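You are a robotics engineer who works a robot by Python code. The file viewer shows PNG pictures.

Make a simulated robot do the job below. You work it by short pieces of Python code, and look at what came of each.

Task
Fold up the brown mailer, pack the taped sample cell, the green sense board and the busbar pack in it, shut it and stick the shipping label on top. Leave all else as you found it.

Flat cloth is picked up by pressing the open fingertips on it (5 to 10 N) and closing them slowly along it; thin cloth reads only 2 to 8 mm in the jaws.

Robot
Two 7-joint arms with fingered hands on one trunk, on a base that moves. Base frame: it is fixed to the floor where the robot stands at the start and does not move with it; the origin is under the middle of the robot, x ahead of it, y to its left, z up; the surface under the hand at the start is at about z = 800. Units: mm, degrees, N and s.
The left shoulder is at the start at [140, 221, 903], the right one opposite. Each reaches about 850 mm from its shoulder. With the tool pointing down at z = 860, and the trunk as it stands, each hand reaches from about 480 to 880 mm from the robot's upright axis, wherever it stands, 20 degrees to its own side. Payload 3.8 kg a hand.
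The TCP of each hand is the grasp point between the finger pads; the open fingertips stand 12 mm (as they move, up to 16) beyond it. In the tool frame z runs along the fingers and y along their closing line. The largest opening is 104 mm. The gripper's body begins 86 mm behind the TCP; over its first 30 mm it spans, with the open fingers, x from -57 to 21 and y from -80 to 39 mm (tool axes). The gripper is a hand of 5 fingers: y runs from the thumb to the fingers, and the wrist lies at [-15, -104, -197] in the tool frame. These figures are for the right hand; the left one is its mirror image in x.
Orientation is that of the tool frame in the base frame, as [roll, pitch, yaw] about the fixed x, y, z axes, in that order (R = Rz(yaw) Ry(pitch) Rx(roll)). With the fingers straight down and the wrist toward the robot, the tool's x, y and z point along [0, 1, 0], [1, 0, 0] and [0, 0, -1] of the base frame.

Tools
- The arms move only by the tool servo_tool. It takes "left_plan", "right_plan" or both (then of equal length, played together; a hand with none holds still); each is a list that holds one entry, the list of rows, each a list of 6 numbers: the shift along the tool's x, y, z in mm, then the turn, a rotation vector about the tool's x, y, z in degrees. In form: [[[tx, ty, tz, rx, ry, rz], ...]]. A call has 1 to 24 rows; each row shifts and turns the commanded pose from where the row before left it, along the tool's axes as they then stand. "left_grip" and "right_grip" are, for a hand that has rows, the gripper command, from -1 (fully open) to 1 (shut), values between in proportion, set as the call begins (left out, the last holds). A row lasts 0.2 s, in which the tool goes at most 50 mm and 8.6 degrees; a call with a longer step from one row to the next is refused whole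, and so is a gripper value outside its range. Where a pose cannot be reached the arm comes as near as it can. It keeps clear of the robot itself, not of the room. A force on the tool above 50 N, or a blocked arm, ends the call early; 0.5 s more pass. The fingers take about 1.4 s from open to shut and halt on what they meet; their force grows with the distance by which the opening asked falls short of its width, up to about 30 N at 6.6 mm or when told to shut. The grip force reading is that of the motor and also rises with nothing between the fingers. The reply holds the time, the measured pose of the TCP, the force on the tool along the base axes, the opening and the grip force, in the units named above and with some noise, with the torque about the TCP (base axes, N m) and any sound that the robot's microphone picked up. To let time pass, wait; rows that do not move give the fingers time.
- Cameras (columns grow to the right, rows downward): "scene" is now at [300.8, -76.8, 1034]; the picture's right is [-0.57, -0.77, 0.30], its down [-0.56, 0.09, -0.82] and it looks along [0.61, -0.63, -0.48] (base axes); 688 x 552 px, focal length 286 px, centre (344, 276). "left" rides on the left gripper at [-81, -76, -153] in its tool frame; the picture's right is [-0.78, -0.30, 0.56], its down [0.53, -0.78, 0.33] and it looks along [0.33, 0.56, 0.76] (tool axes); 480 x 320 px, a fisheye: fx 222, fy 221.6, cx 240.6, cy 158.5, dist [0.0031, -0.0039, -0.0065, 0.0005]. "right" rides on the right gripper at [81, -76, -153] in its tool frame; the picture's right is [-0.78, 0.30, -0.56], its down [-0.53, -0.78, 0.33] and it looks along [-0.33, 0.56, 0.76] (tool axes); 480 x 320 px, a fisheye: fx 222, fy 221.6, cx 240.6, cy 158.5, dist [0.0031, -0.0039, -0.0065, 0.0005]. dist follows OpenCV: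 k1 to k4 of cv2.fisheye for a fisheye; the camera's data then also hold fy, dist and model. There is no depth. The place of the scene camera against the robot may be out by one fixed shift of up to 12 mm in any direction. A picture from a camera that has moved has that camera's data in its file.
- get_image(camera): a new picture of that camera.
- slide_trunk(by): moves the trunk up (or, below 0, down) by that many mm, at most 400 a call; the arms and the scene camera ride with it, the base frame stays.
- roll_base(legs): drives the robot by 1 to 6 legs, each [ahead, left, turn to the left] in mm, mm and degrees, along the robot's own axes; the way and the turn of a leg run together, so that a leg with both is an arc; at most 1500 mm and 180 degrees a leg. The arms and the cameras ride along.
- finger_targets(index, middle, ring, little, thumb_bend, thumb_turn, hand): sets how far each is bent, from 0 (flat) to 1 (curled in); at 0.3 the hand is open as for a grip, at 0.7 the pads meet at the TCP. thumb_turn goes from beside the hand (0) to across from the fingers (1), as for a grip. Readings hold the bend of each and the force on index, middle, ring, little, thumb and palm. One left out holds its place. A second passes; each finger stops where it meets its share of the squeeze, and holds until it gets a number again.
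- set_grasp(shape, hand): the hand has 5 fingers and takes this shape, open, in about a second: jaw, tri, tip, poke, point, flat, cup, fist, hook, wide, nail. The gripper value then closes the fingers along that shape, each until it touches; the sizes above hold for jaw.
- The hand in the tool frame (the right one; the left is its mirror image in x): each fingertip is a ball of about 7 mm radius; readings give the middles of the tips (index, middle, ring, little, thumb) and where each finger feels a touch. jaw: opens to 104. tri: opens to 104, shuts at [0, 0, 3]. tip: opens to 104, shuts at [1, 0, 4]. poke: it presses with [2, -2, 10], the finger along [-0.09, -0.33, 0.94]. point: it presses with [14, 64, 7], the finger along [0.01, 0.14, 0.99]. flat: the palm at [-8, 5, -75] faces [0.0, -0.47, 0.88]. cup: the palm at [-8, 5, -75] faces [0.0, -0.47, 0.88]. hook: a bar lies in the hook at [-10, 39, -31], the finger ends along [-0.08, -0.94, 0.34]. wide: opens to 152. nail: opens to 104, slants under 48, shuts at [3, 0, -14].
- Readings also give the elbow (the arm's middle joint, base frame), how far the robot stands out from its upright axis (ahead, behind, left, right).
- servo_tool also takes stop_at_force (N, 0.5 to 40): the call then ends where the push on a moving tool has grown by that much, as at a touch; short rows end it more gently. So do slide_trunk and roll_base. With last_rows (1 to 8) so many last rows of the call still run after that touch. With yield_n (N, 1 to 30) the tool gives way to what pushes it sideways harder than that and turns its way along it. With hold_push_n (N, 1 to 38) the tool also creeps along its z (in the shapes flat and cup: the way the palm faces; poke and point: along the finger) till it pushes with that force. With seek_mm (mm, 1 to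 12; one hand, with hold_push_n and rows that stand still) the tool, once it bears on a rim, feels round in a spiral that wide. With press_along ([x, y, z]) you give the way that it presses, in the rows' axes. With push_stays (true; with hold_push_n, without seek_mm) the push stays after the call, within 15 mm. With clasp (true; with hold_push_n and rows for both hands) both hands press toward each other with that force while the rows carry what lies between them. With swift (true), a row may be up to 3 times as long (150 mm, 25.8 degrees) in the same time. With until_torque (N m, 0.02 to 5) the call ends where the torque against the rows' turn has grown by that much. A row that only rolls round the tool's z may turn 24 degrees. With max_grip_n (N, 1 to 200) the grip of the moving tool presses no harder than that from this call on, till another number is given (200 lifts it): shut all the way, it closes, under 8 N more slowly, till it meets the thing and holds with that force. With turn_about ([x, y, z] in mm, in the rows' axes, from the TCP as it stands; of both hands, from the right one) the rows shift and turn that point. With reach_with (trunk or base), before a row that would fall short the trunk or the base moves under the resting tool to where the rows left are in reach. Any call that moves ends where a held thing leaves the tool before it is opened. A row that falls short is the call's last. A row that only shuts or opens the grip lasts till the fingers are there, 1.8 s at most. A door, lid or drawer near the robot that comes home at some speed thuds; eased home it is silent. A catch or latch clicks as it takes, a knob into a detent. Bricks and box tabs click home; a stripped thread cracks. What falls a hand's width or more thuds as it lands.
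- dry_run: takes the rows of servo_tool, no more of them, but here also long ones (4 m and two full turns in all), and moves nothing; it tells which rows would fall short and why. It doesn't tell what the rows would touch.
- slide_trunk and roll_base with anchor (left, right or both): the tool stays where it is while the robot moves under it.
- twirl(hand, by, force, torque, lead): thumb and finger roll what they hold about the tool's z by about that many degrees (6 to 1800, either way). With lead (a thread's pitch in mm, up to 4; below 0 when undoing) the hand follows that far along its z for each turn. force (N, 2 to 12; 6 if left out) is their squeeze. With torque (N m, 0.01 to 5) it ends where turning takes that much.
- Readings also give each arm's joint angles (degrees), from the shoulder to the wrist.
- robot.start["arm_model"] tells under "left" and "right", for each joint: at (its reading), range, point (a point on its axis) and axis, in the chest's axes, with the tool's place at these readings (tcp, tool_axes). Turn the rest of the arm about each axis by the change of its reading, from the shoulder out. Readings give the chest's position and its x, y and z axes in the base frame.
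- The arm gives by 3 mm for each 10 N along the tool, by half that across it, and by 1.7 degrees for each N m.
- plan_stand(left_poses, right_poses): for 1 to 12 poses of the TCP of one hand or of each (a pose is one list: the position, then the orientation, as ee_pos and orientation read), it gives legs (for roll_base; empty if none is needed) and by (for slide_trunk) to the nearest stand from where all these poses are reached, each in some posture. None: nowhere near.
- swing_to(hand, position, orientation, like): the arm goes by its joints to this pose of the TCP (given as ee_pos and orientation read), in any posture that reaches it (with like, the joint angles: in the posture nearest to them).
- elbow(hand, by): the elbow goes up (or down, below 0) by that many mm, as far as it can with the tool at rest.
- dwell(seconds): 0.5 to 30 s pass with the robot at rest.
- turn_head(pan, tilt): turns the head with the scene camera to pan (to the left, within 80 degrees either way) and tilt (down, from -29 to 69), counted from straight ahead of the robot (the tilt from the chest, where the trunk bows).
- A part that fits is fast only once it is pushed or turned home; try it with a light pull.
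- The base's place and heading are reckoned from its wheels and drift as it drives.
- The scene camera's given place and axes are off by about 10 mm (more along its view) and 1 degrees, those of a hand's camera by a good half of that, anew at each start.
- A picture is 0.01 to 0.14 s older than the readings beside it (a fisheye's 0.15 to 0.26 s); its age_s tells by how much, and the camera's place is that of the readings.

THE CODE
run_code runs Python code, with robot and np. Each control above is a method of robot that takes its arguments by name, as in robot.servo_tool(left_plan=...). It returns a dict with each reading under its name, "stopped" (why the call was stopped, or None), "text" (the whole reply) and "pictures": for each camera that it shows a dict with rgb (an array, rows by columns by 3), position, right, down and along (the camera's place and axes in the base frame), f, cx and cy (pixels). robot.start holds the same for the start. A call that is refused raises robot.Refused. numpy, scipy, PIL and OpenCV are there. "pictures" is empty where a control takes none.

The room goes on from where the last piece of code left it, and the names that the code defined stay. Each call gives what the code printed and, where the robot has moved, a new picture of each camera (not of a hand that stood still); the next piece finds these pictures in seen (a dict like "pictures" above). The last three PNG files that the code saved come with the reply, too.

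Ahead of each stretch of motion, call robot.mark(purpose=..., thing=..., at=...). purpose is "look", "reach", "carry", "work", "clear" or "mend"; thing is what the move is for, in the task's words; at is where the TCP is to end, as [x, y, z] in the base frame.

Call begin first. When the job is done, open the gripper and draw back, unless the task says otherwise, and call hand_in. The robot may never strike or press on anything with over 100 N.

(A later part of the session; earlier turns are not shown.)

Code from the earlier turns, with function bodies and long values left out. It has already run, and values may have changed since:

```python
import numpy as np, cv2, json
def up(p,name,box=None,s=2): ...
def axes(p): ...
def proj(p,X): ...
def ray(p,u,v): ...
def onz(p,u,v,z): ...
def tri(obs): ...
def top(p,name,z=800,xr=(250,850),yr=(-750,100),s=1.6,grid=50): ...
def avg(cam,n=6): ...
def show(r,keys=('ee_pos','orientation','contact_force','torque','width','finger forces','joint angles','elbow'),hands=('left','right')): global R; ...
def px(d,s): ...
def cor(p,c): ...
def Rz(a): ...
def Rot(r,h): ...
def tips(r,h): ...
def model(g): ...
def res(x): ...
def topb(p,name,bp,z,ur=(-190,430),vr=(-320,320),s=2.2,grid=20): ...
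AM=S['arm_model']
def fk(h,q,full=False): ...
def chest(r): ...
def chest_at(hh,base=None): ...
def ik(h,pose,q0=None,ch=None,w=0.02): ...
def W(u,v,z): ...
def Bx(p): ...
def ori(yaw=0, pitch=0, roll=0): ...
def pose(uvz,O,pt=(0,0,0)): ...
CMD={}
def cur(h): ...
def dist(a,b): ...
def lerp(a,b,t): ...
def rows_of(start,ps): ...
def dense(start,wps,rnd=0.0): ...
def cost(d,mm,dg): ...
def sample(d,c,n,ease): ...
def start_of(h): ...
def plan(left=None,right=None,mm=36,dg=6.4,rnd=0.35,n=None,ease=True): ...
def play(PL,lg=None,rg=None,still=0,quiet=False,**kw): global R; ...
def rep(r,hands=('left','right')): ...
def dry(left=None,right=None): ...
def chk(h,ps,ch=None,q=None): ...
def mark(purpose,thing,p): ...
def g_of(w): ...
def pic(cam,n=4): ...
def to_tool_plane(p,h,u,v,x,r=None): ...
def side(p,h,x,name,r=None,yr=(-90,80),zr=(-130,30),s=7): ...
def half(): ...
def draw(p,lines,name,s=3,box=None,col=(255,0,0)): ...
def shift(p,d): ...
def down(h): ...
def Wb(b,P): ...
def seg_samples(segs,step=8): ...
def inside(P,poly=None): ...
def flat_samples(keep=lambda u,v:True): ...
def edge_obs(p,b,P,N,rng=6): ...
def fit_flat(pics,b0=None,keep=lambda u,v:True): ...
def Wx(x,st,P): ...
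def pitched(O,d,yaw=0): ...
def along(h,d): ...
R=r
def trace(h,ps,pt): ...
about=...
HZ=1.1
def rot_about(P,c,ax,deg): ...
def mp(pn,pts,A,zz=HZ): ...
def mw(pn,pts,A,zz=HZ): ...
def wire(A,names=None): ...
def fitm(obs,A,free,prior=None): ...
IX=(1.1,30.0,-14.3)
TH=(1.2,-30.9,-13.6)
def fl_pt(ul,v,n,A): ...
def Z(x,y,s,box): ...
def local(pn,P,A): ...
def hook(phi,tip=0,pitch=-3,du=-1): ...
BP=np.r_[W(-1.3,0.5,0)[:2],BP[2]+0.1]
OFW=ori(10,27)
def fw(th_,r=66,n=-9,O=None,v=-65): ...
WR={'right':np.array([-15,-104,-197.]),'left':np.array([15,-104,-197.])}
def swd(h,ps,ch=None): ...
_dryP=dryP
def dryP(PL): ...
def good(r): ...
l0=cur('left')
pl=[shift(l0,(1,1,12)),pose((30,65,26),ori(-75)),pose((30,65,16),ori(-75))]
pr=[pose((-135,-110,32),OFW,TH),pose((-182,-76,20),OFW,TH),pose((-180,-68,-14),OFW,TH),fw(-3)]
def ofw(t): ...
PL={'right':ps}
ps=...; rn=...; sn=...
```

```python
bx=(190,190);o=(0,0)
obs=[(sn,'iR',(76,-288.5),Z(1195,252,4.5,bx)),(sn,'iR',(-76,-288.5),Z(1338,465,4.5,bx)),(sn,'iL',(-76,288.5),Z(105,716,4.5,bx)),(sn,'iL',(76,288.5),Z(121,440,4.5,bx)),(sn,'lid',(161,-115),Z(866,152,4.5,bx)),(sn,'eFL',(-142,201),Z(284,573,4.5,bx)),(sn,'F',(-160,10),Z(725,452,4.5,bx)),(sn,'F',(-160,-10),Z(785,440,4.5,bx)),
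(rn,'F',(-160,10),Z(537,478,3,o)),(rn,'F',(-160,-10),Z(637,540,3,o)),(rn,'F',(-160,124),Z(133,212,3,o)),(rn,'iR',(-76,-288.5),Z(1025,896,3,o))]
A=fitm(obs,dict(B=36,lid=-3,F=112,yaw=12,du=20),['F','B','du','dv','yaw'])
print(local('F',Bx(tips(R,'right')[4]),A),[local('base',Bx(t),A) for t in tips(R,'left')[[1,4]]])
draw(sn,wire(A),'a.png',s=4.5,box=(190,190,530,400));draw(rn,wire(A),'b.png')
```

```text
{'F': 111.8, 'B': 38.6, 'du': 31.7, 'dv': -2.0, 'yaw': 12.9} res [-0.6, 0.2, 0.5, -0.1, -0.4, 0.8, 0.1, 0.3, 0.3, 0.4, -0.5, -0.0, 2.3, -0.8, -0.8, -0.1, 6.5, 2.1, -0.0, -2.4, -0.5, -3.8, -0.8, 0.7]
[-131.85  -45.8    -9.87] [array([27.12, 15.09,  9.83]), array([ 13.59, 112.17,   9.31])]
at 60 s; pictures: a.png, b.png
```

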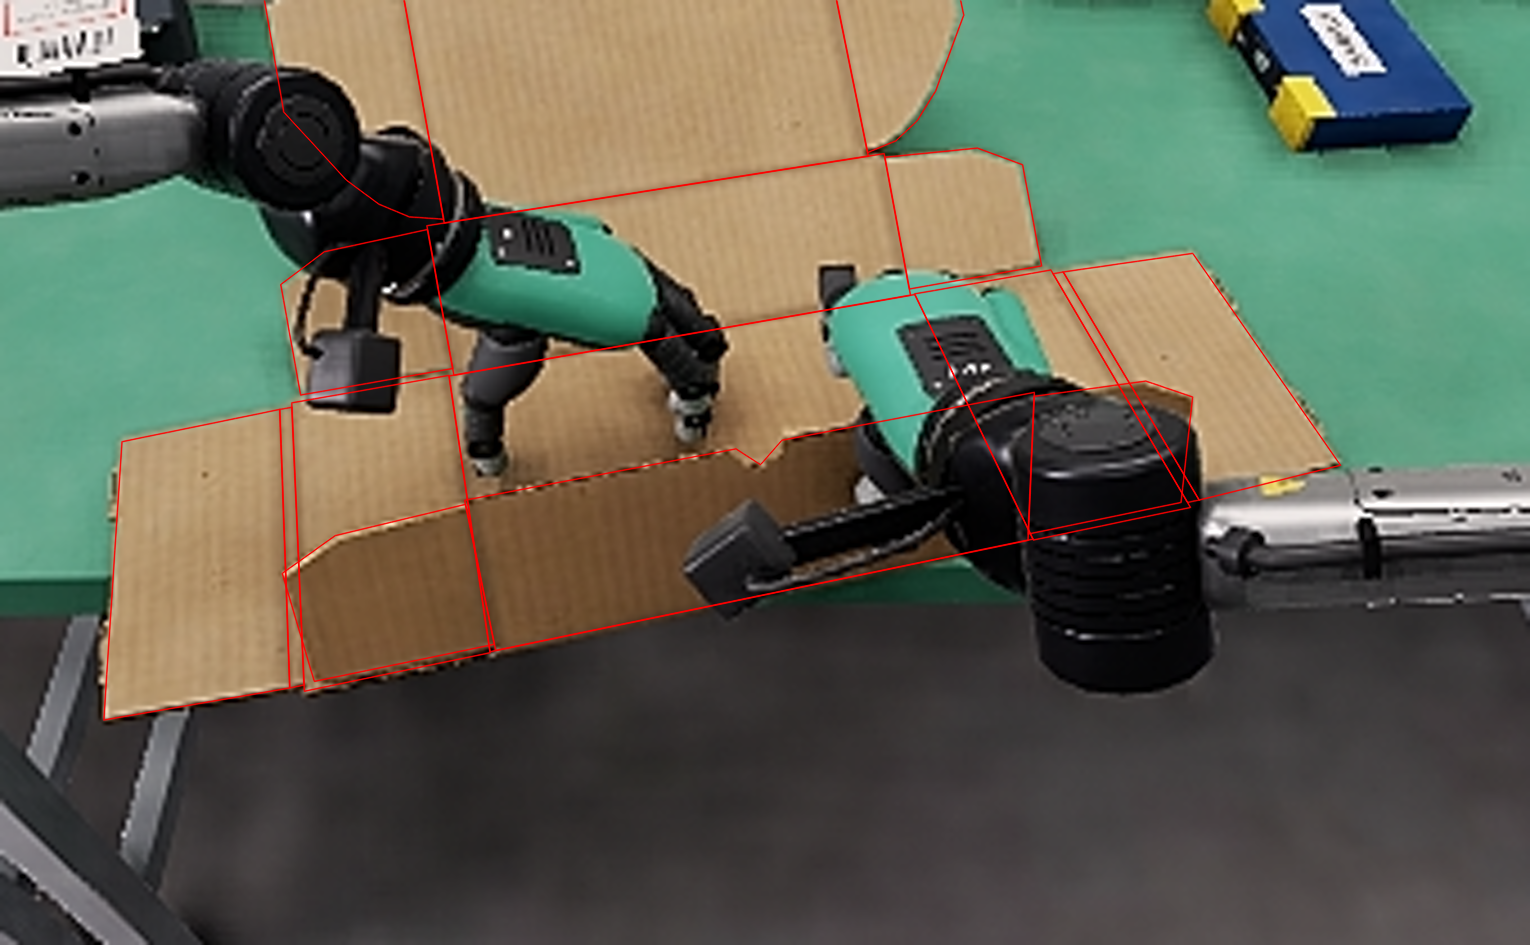

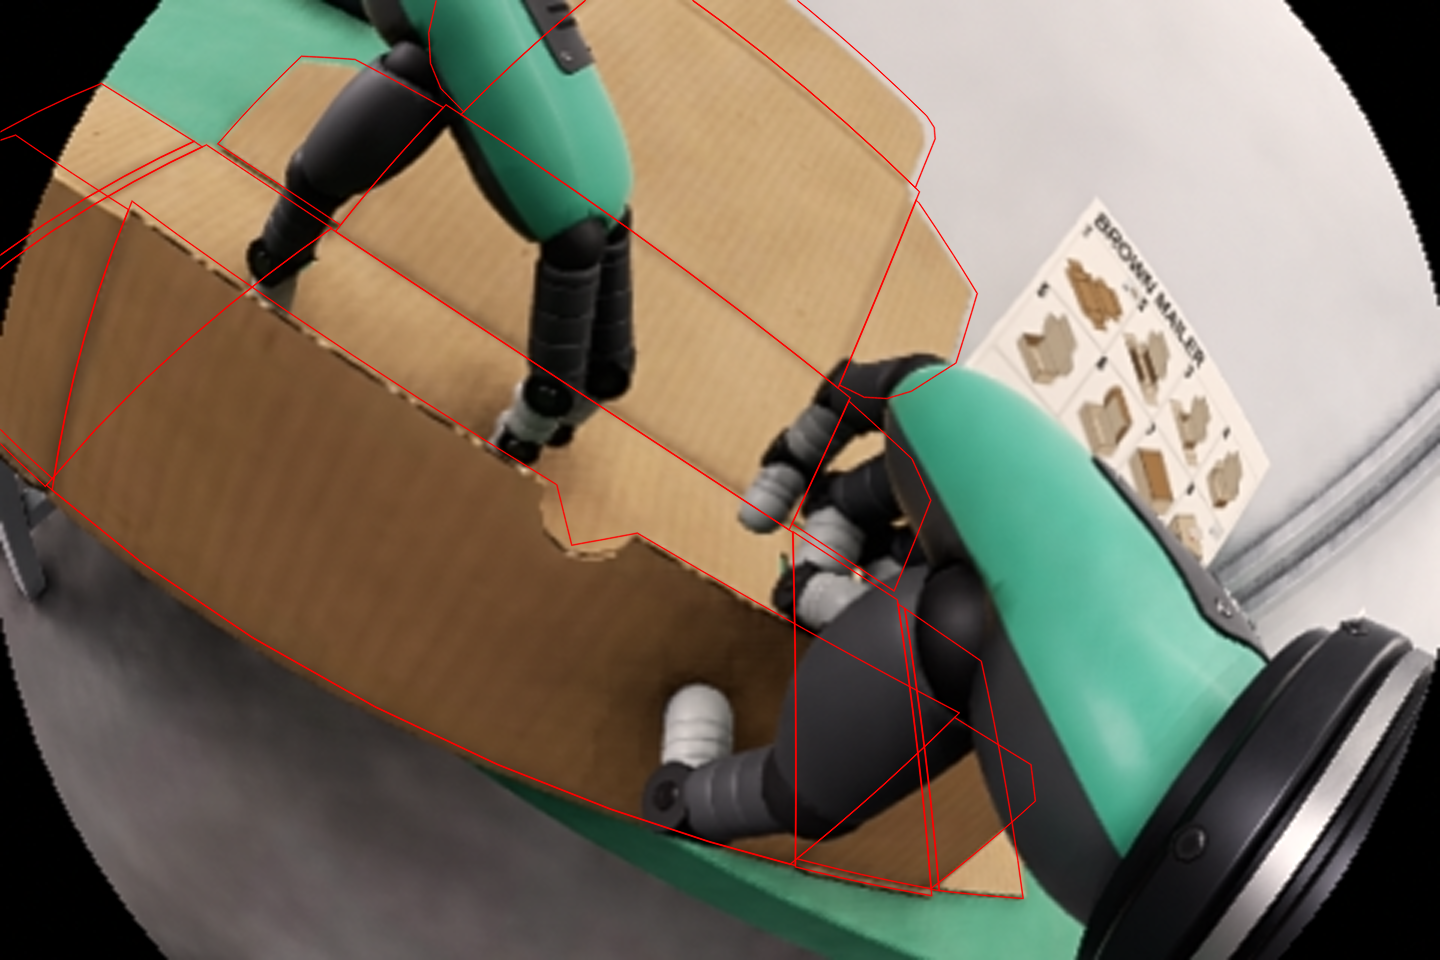

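```python
def reframe(A):
    global BP
    BP=np.r_[W(A.get('du',0),A.get('dv',0),0)[:2],BP[2]+A.get('yaw',0)]
    for k in('du','dv','yaw'):A[k]=0
reframe(A);print(BP)
CMD.pop('right',None);r0=cur('right')
ps=[about(r0,(-81.5,0,HZ),(0,1,0),a) for a in(3,8,14,20,26)]
e=ps[-1];print(Bx(e[0]+e[1]@TH),Bx(e[0]+e[1]@IX))
O2=ori(0,8)
for t,f in[(143,.25),(149,.55),(155,.85),(161,1),(166,1)]:
    O=lerp(e,(e[0],O2),f)[1];ps.append(fw(t,r=50+18*f,n=-9,O=O,v=-46-12*f))
PL={'right':ps};trace('right',ps,TH)
if dryP(PL):
    mark('work','brown mailer front wall',ps[-1]);r=play(PL,stop_at_force=15)
    sn=pic('scene');rn=pic('right');A['F']=166
    draw(sn,wire(A),'a.png',s=4.5,box=(190,190,530,400));draw(rn,wire(A),'b.png')
```

```text
[ 262.93 -479.18    4.52]
[-51.15 -46.23  42.51] [  9.36 -48.85  36.13]
right [[-70.0, -46.0, 51.0], [-65.0, -46.0, 50.0], [-60.0, -46.0, 48.0], [-56.0, -46.0, 45.0], [-51.0, -46.0, 43.0], [-43.0, -49.0, 41.0], [-35.0, -53.0, 40.0], [-26.0, -56.0, 37.0], [-20.0, -58.0, 32.0], [-18.0, -58.0, 26.0]]
10 rows; every row is in reach
right shoulder-wrist 372 442; 
right err [15.2  1. ]; 
t 63.7 stopped: stopped in row 10 (right hand): the force on the tool changed by as much as was asked; the commanded pose now lies on the row's line, as far along as the tool got
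right uvz [ 10.1 -54.9  30.9] F [-1.8  0.2  5.9] T [-0.03, 0.1, 0.03] w 44.4 ff [0.0, 0.0, 0.0, 0.0, 5.7, 0.0] q [82, 39, -106, 103, 27, -50, 79] elb [-316. -302.  342.]
   index [ 38.8 -53.4  47. ] mid [  0.2 -63.8  77.6] thumb [-20.7 -55.6  41.9]
  * left_still pressing with 17
  * left_touch [None, [9.4, 44.9, 12.2], None, None, [-4.0, -50.9, 11.0]]
  * right_touch [None, None, None, None, [-4.3, -24.0, -6.8]]
  * right joints allow a turn about the tool's z of [150.0, -40.0]
  * stopped in row 10 (right hand) the force on the tool changed by as much as was asked; the commanded pose now lies on the row's line, as far along as the tool got
at 64 s; pictures: scene, right, a.png, b.png
```

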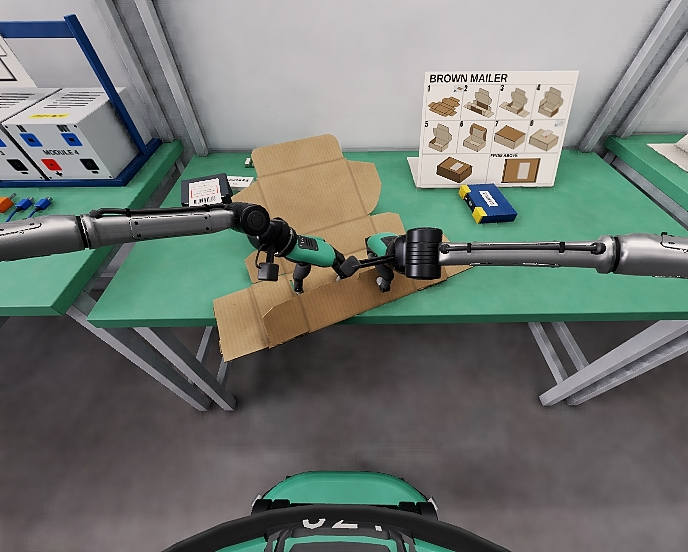

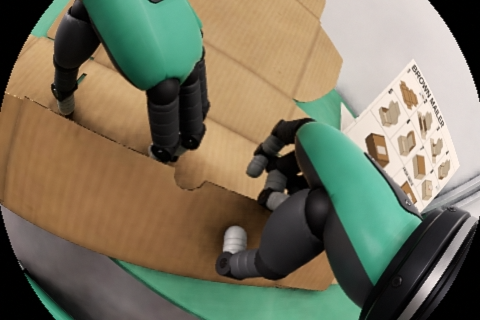

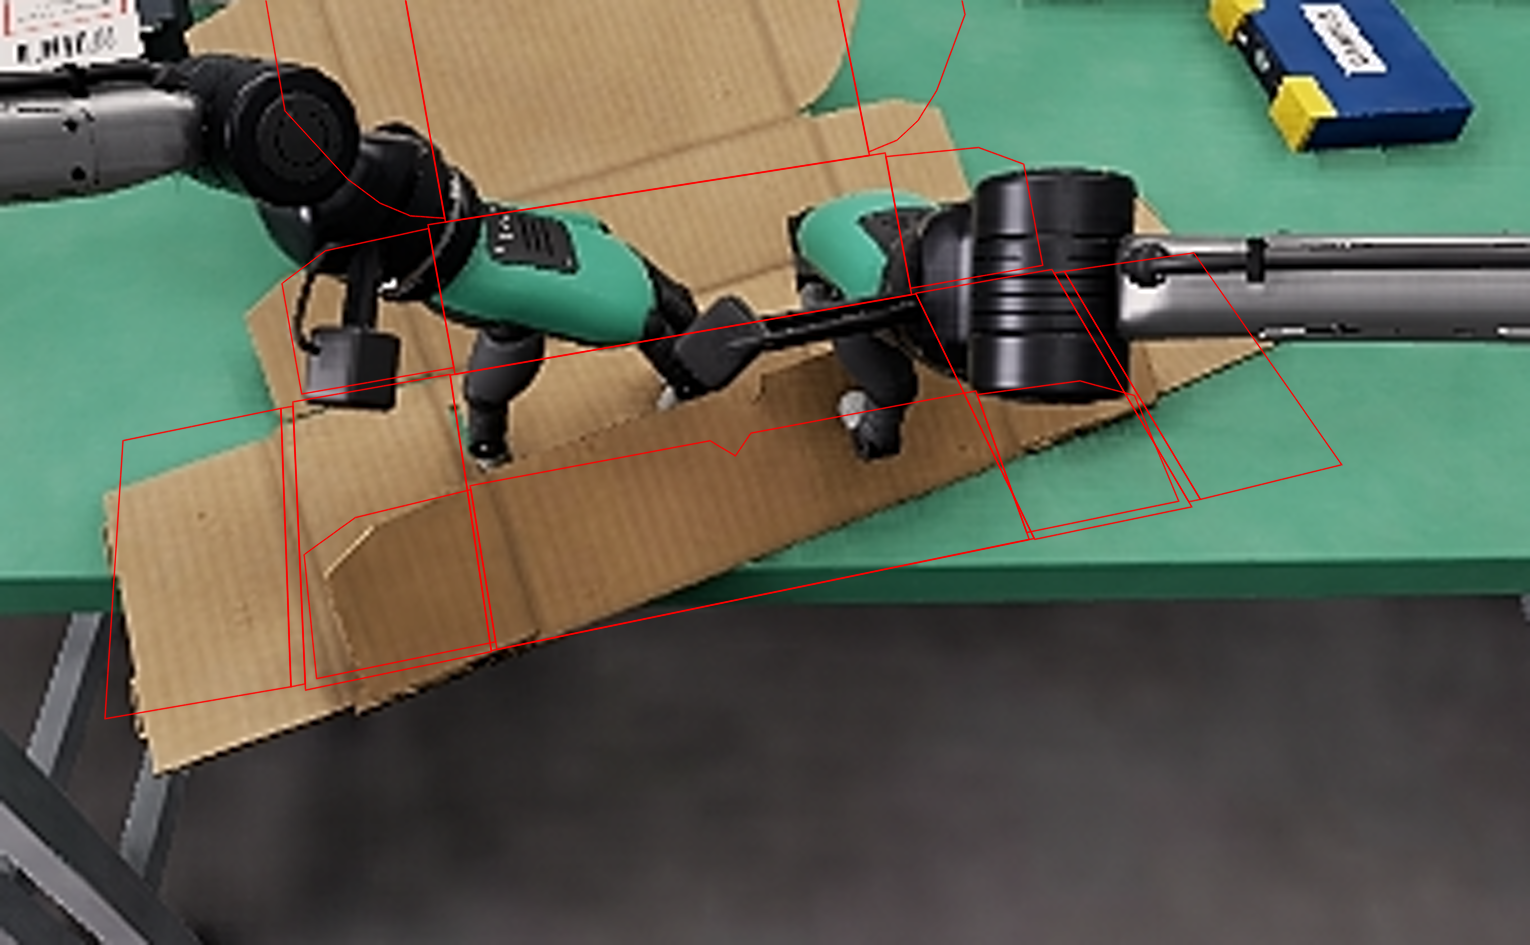

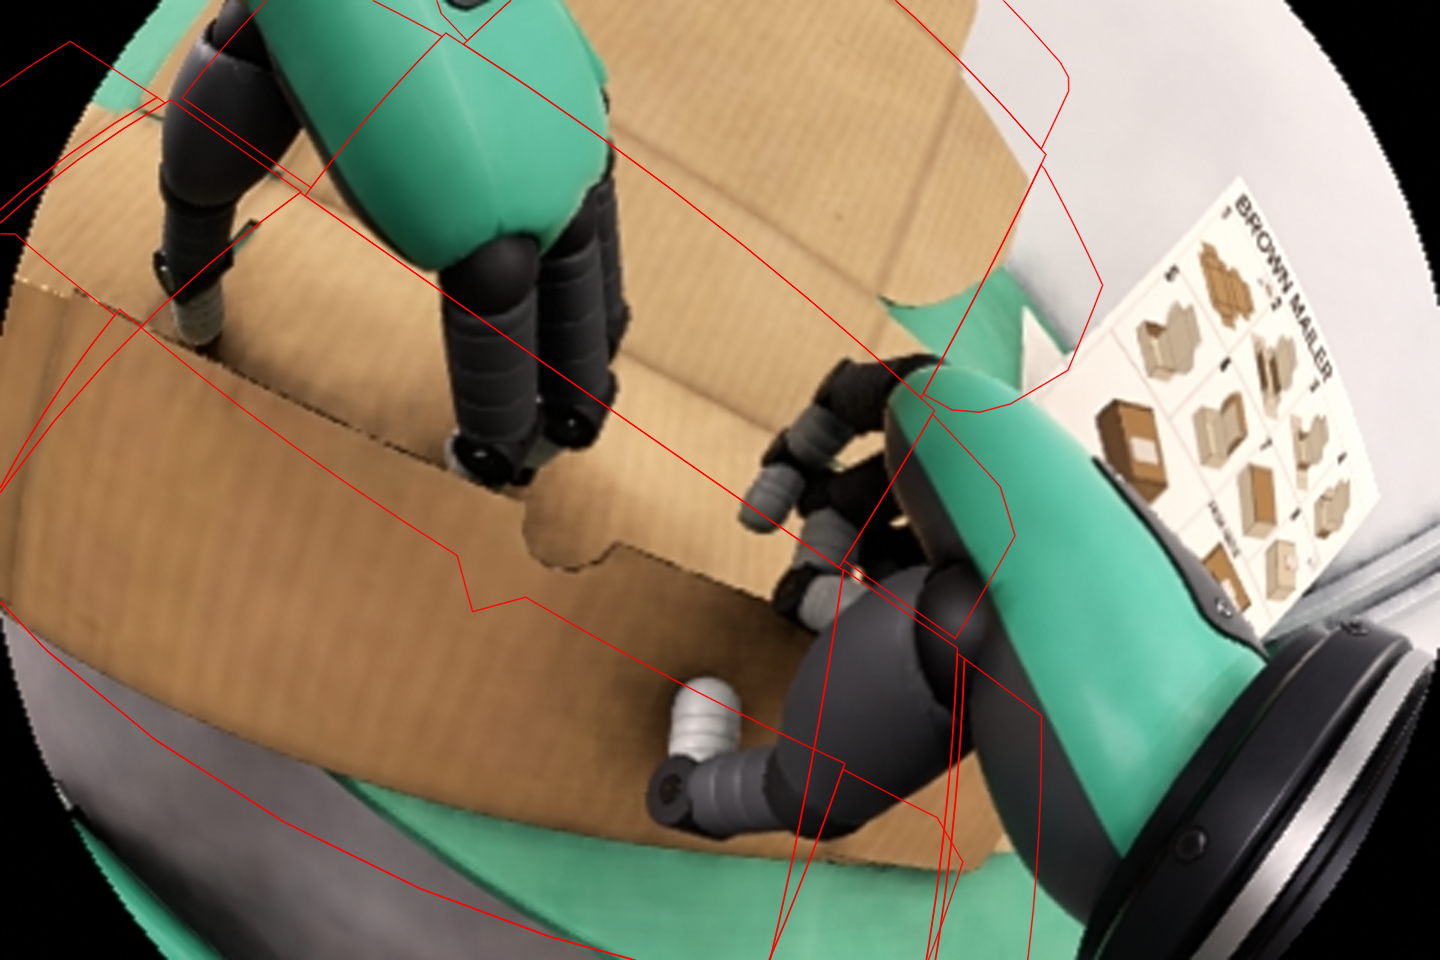

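```python
ln=pic('left')
obs=[(sn,'iR',(-76,-288.5),Z(1272,346,4.5,bx)),(sn,'iL',(-76,288.5),Z(155,772,4.5,bx)),(sn,'iL',(76,288.5),Z(105,495,4.5,bx)),(sn,'lid',(161,-115),Z(799,114,4.5,bx)),(sn,'eFL',(-142,201),Z(324,573,4.5,bx)),(sn,'F',(-160,-11),Z(762,376,4.5,bx)),(sn,'eFL',(-85,201),Z(357,714,4.5,bx)),
(rn,'F',(-160,12),Z(522,497,3,o)),(rn,'F',(-160,-11),Z(620,543,3,o)),(rn,'F',(-160,124),Z(72,290,3,o)),(rn,'lid',(161,-115),Z(881,298,3,o))]
A.update(F=135,yaw=10,du=20);A=fitm(obs,A,['F','B','du','dv','yaw'])
print(local('F',Bx(tips(R,'right')[4]),A),[local('base',Bx(t),A) for t in tips(R,'left')[[1,4]]])
draw(sn,wire(A),'a.png',s=4,box=(160,110,530,400));draw(rn,wire(A),'b.png');draw(ln,wire(A),'c.png')
```

```text
{'F': 138.6, 'B': 39.2, 'du': 22.0, 'dv': -1.5, 'yaw': 11.1} res [1.3, -0.7, 0.0, 1.4, -0.7, 1.0, -0.3, -0.0, -0.5, -0.0, 0.1, -0.5, 2.1, -3.1, 0.3, 1.5, -0.7, -0.5, 0.0, -1.7, 0.1, 0.9]
[-130.31  -44.85  -10.26] [array([ 9.28, 20.77,  9.64]), array([ 13.58, 110.89,  10.11])]
at 64 s; pictures: a.png, b.png, c.png
```

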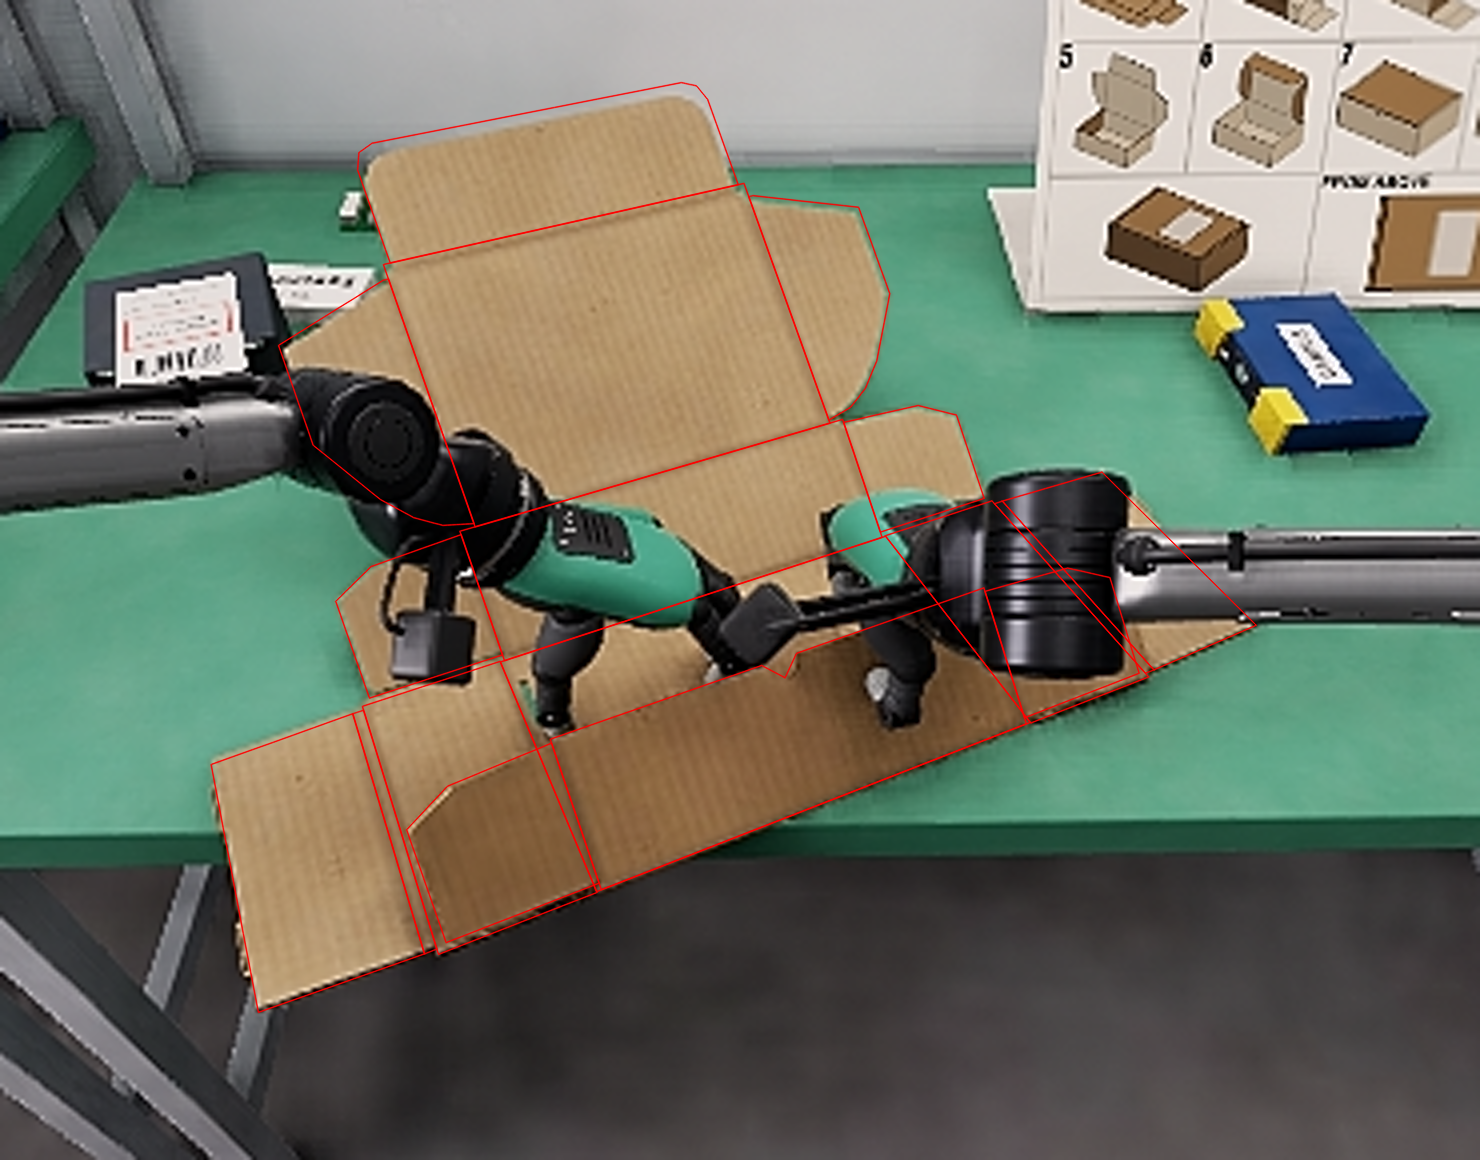

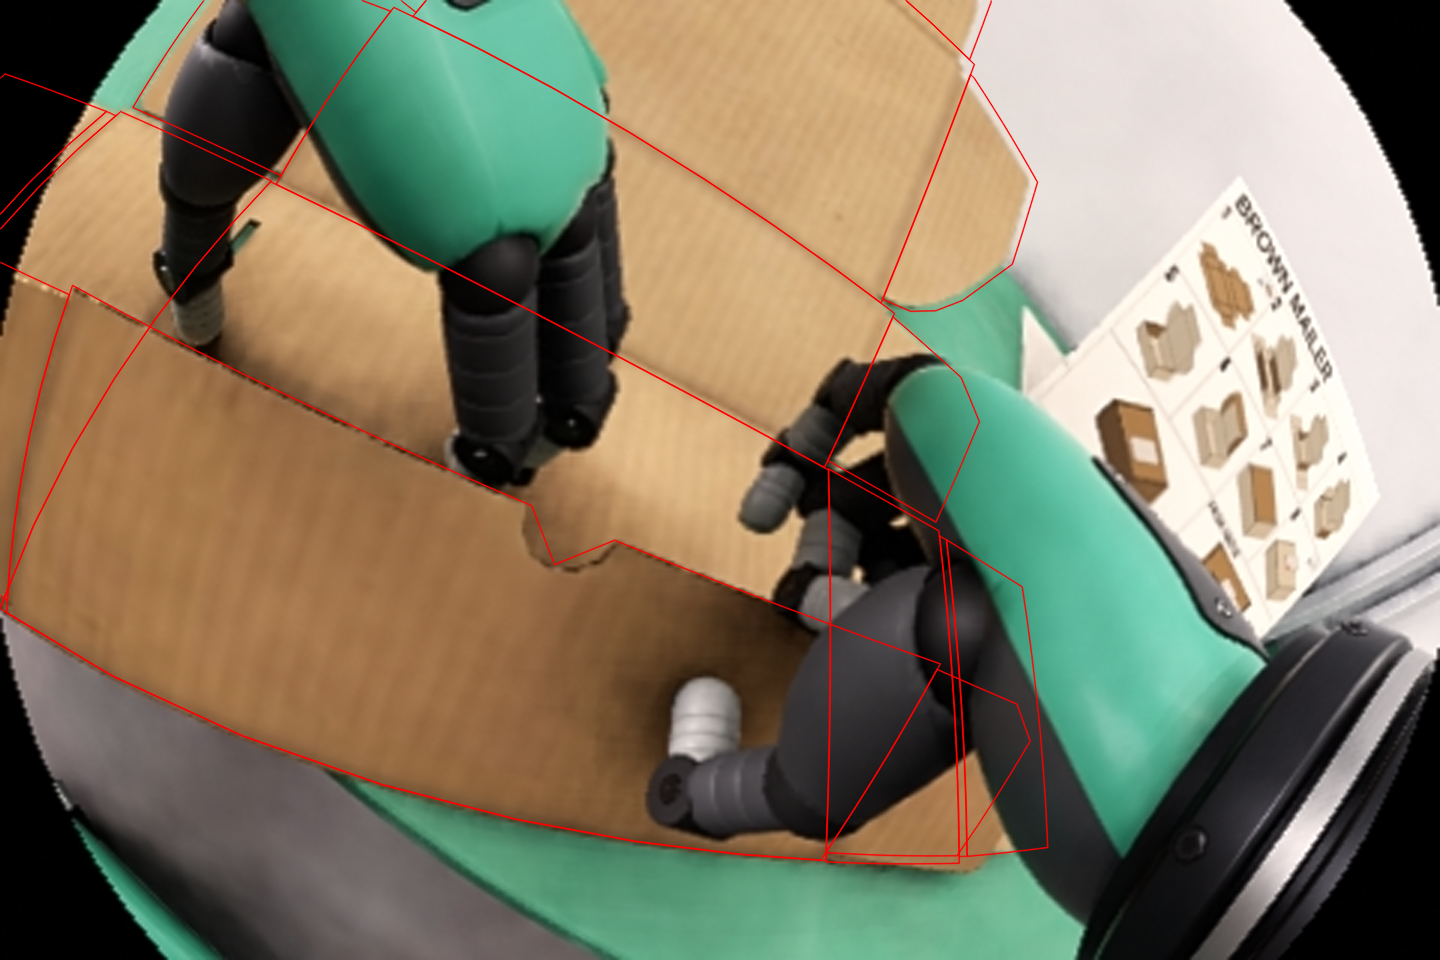

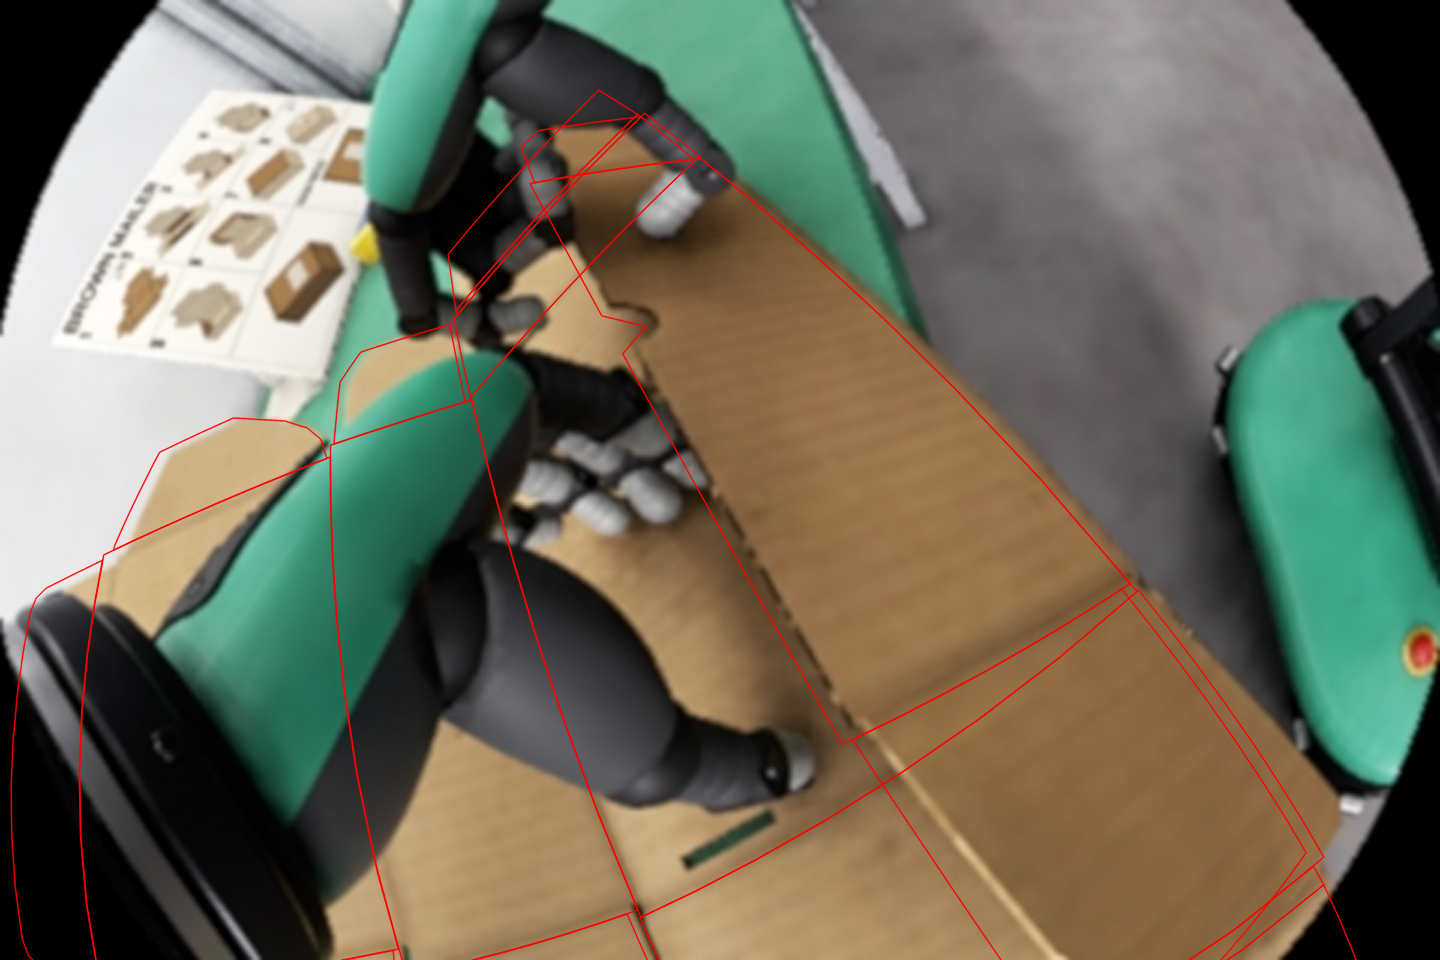

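```python
reframe(A)
for s_ in(1,2):
    r=robot.dwell(seconds=s_);R=r;print(r['clock'],r['right_finger forces'],r.get('right_mean force'),r['left_finger forces'],Bx(tips(r,'right')[4]))
print(BP)
```

```text
64.7 [0.1, 0.0, 0.0, 0.1, 6.4, 0.1] [-1.92, -0.96, 6.05] [0.0, 9.7, 0.0, 0.1, 8.9, 0.1] [-54.56 -44.22  41.99]
66.7 [0.0, 0.4, 0.0, 0.0, 4.5, 0.0] [-1.94, -1.83, 5.46] [0.1, 12.3, 0.1, 0.0, 6.0, 0.0] [-53.8  -43.61  41.73]
[ 285.   -478.97   15.64]
at 67 s; pictures: scene, left
```

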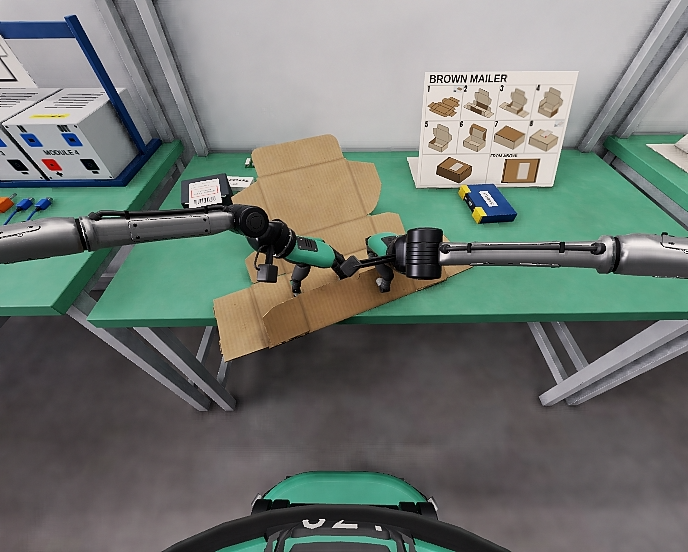

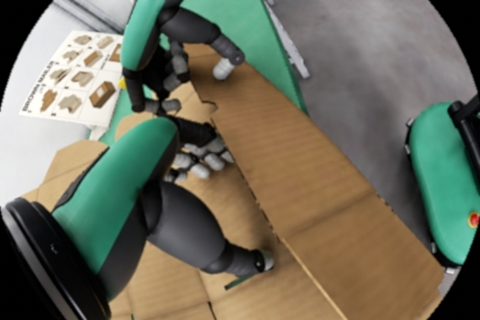

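```python
CMD.pop('right',None);r0=cur('right');O3=ori(-5,24)
ps=[fw(t,r=rr,O=lerp(r0,(r0[0],O3),f)[1],v=-46) for t,rr,f in[(137,56,.3),(132,63,.6),(122,67,.85),(110,68,1),(100,68,1),(93,68,1),(90,68,1)]]
PL={'right':ps}
if dryP(PL):
    mark('work','brown mailer front wall',ps[-1]);r=play(PL,still=2)
    sn=pic('scene');rn=pic('right');A['F']=90
    draw(sn,wire(A),'a.png',s=4,box=(160,110,530,400));draw(rn,wire(A),'b.png')
```

```text
7 rows; every row is in reach
right shoulder-wrist 367 429; 
right err [2.4 0.3]; 
t 69.1 stopped: None
right uvz [-58.  -50.   67.1] F [-1.1  0.5 -1. ] T [-0.01, 0.0, 0.0] w 45.5 ff [0.0, 0.0, 0.0, 0.0, 0.6, 0.0] q [75, 52, -104, 119, -4, -49, 91] elb [-458. -255.  324.]
   index [-35.2 -50.6  90.8] mid [-80.3 -55.8 109.1] thumb [-91.9 -46.   67.9]
  * left_mean force [-0.13, -0.18, 17.54]
  * left_still pressing with 17
  * left_touch [None, [8.7, 48.9, 11.9], None, None, [-2.9, -51.3, 10.5]]
  * right_mean force [-0.37, -0.46, -0.08]
  * right_touch [None, None, None, None, [-1.7, -26.0, -6.3]]
  * right joints allow a turn about the tool's z of [120.0, -330.0]
at 69 s; pictures: scene, right, a.png, b.png
```

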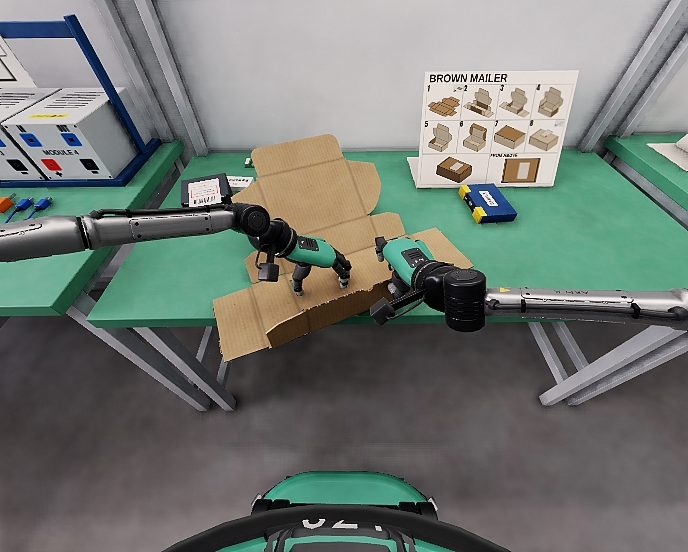

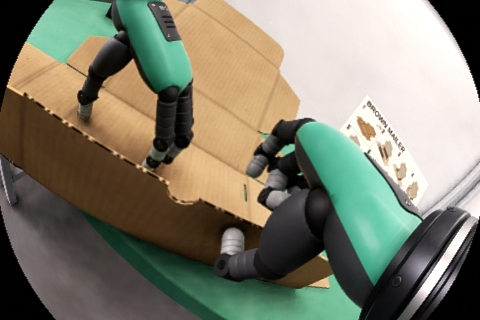

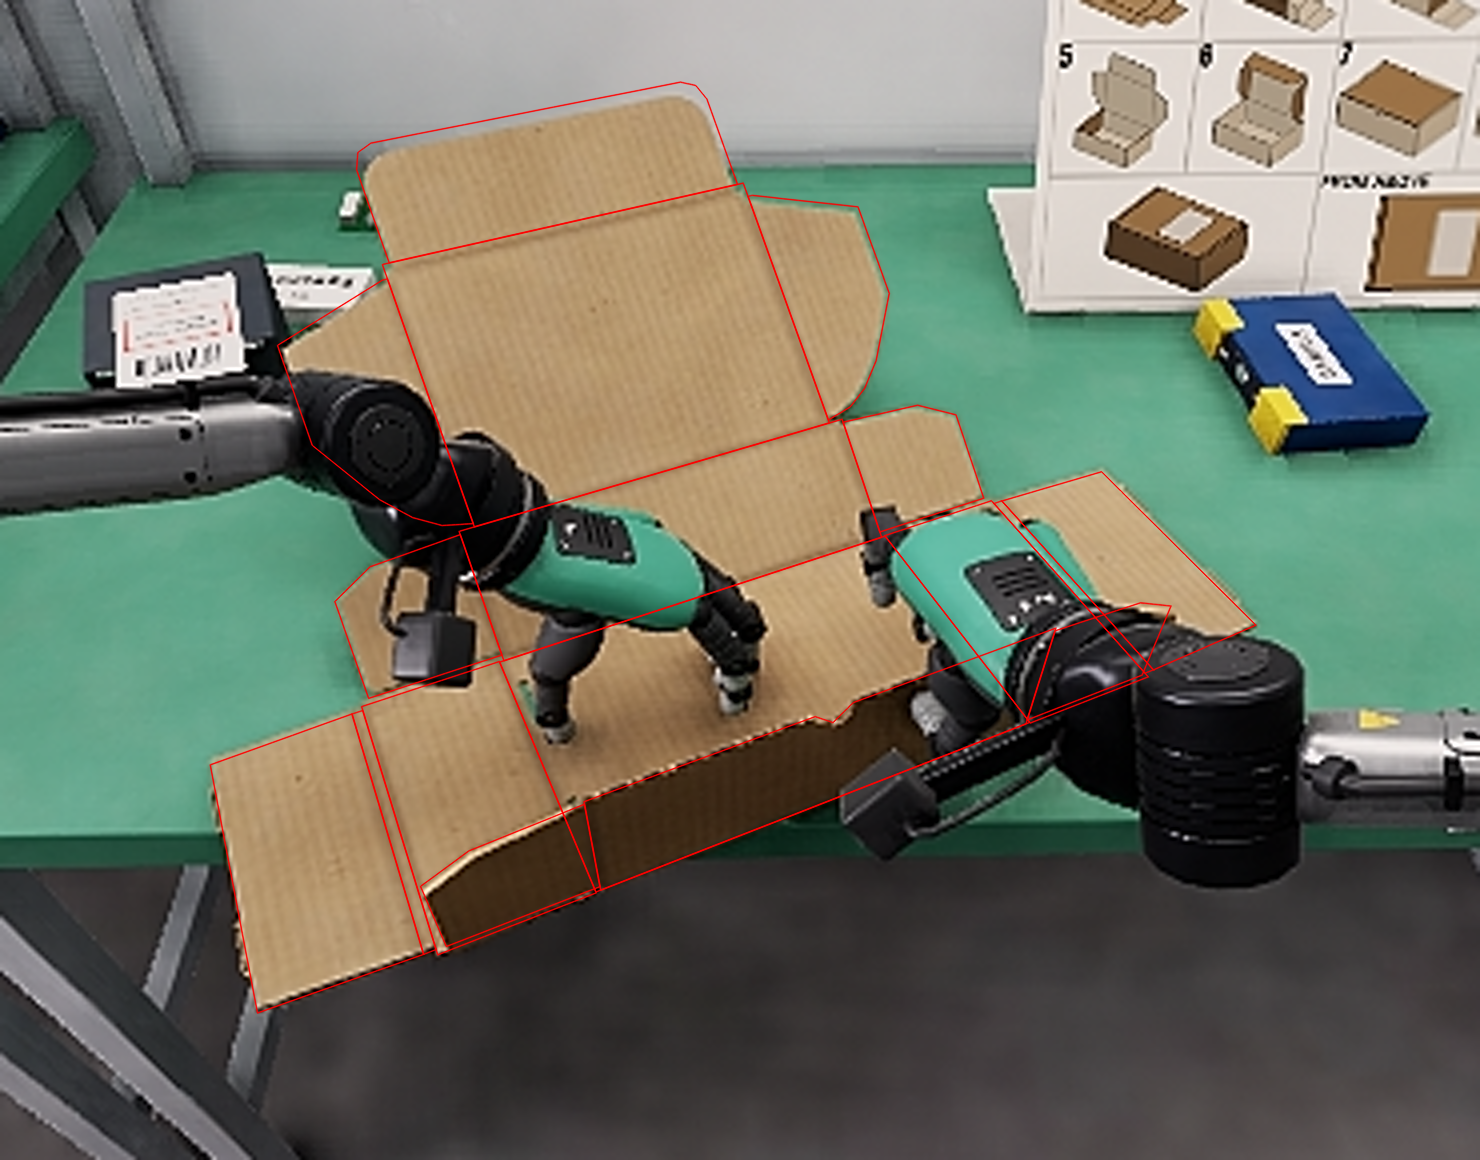

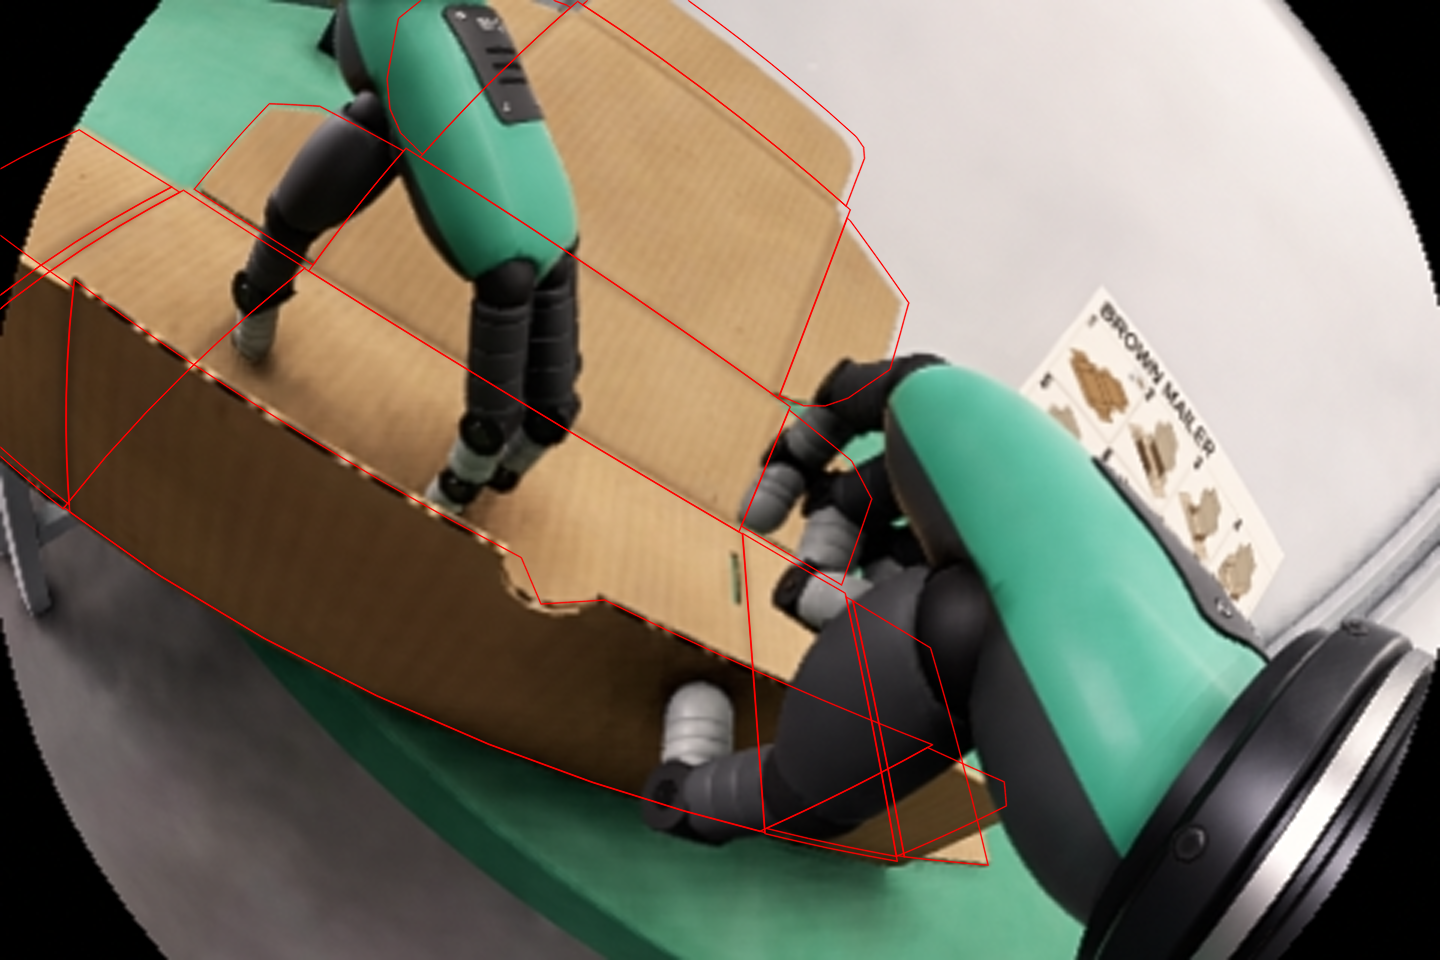

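```python
ps=[fw(t,r=68,O=O3,v=-46) for t in(85,79,73,67,62)]
e=ps[-1];ps+=[shift(e,(-6,-4,10)),shift(e,(-4,-14,30)),shift(e,(8,-34,48))]
PL={'right':ps}
if dryP(PL):
    mark('clear','brown mailer front wall',ps[-1]);r=play(PL)
    sn=pic('scene');rn=pic('right');A['F']=75
    draw(sn,wire(A),'a.png',s=4,box=(160,110,530,400));draw(rn,wire(A),'b.png')
```

```text
8 rows; every row is in reach
right shoulder-wrist 331 362; 
right err [5.4 0.2]; 
t 72.0 stopped: None
right uvz [-79.  -84.   99.7] F [ 0.3 -0.5  0.1] T [-0.03, 0.02, -0.02] w 45.5 ff [0.0, 0.0, 0.1, 0.1, 0.0, 0.0] q [80, 62, -104, 125, 1, -45, 87] elb [-502. -270.  351.]
   index [-56.1 -84.6 123.4] mid [-102.3  -90.9  141.1] thumb [-112.8  -80.   100.5]
  * left_still pressing with 17
  * left_touch [None, [8.4, 46.7, 10.7], None, None, [-2.7, -53.6, 11.0]]
  * right joints allow a turn about the tool's z of [120.0, -60.0]
at 72 s; pictures: scene, right, a.png, b.png
```

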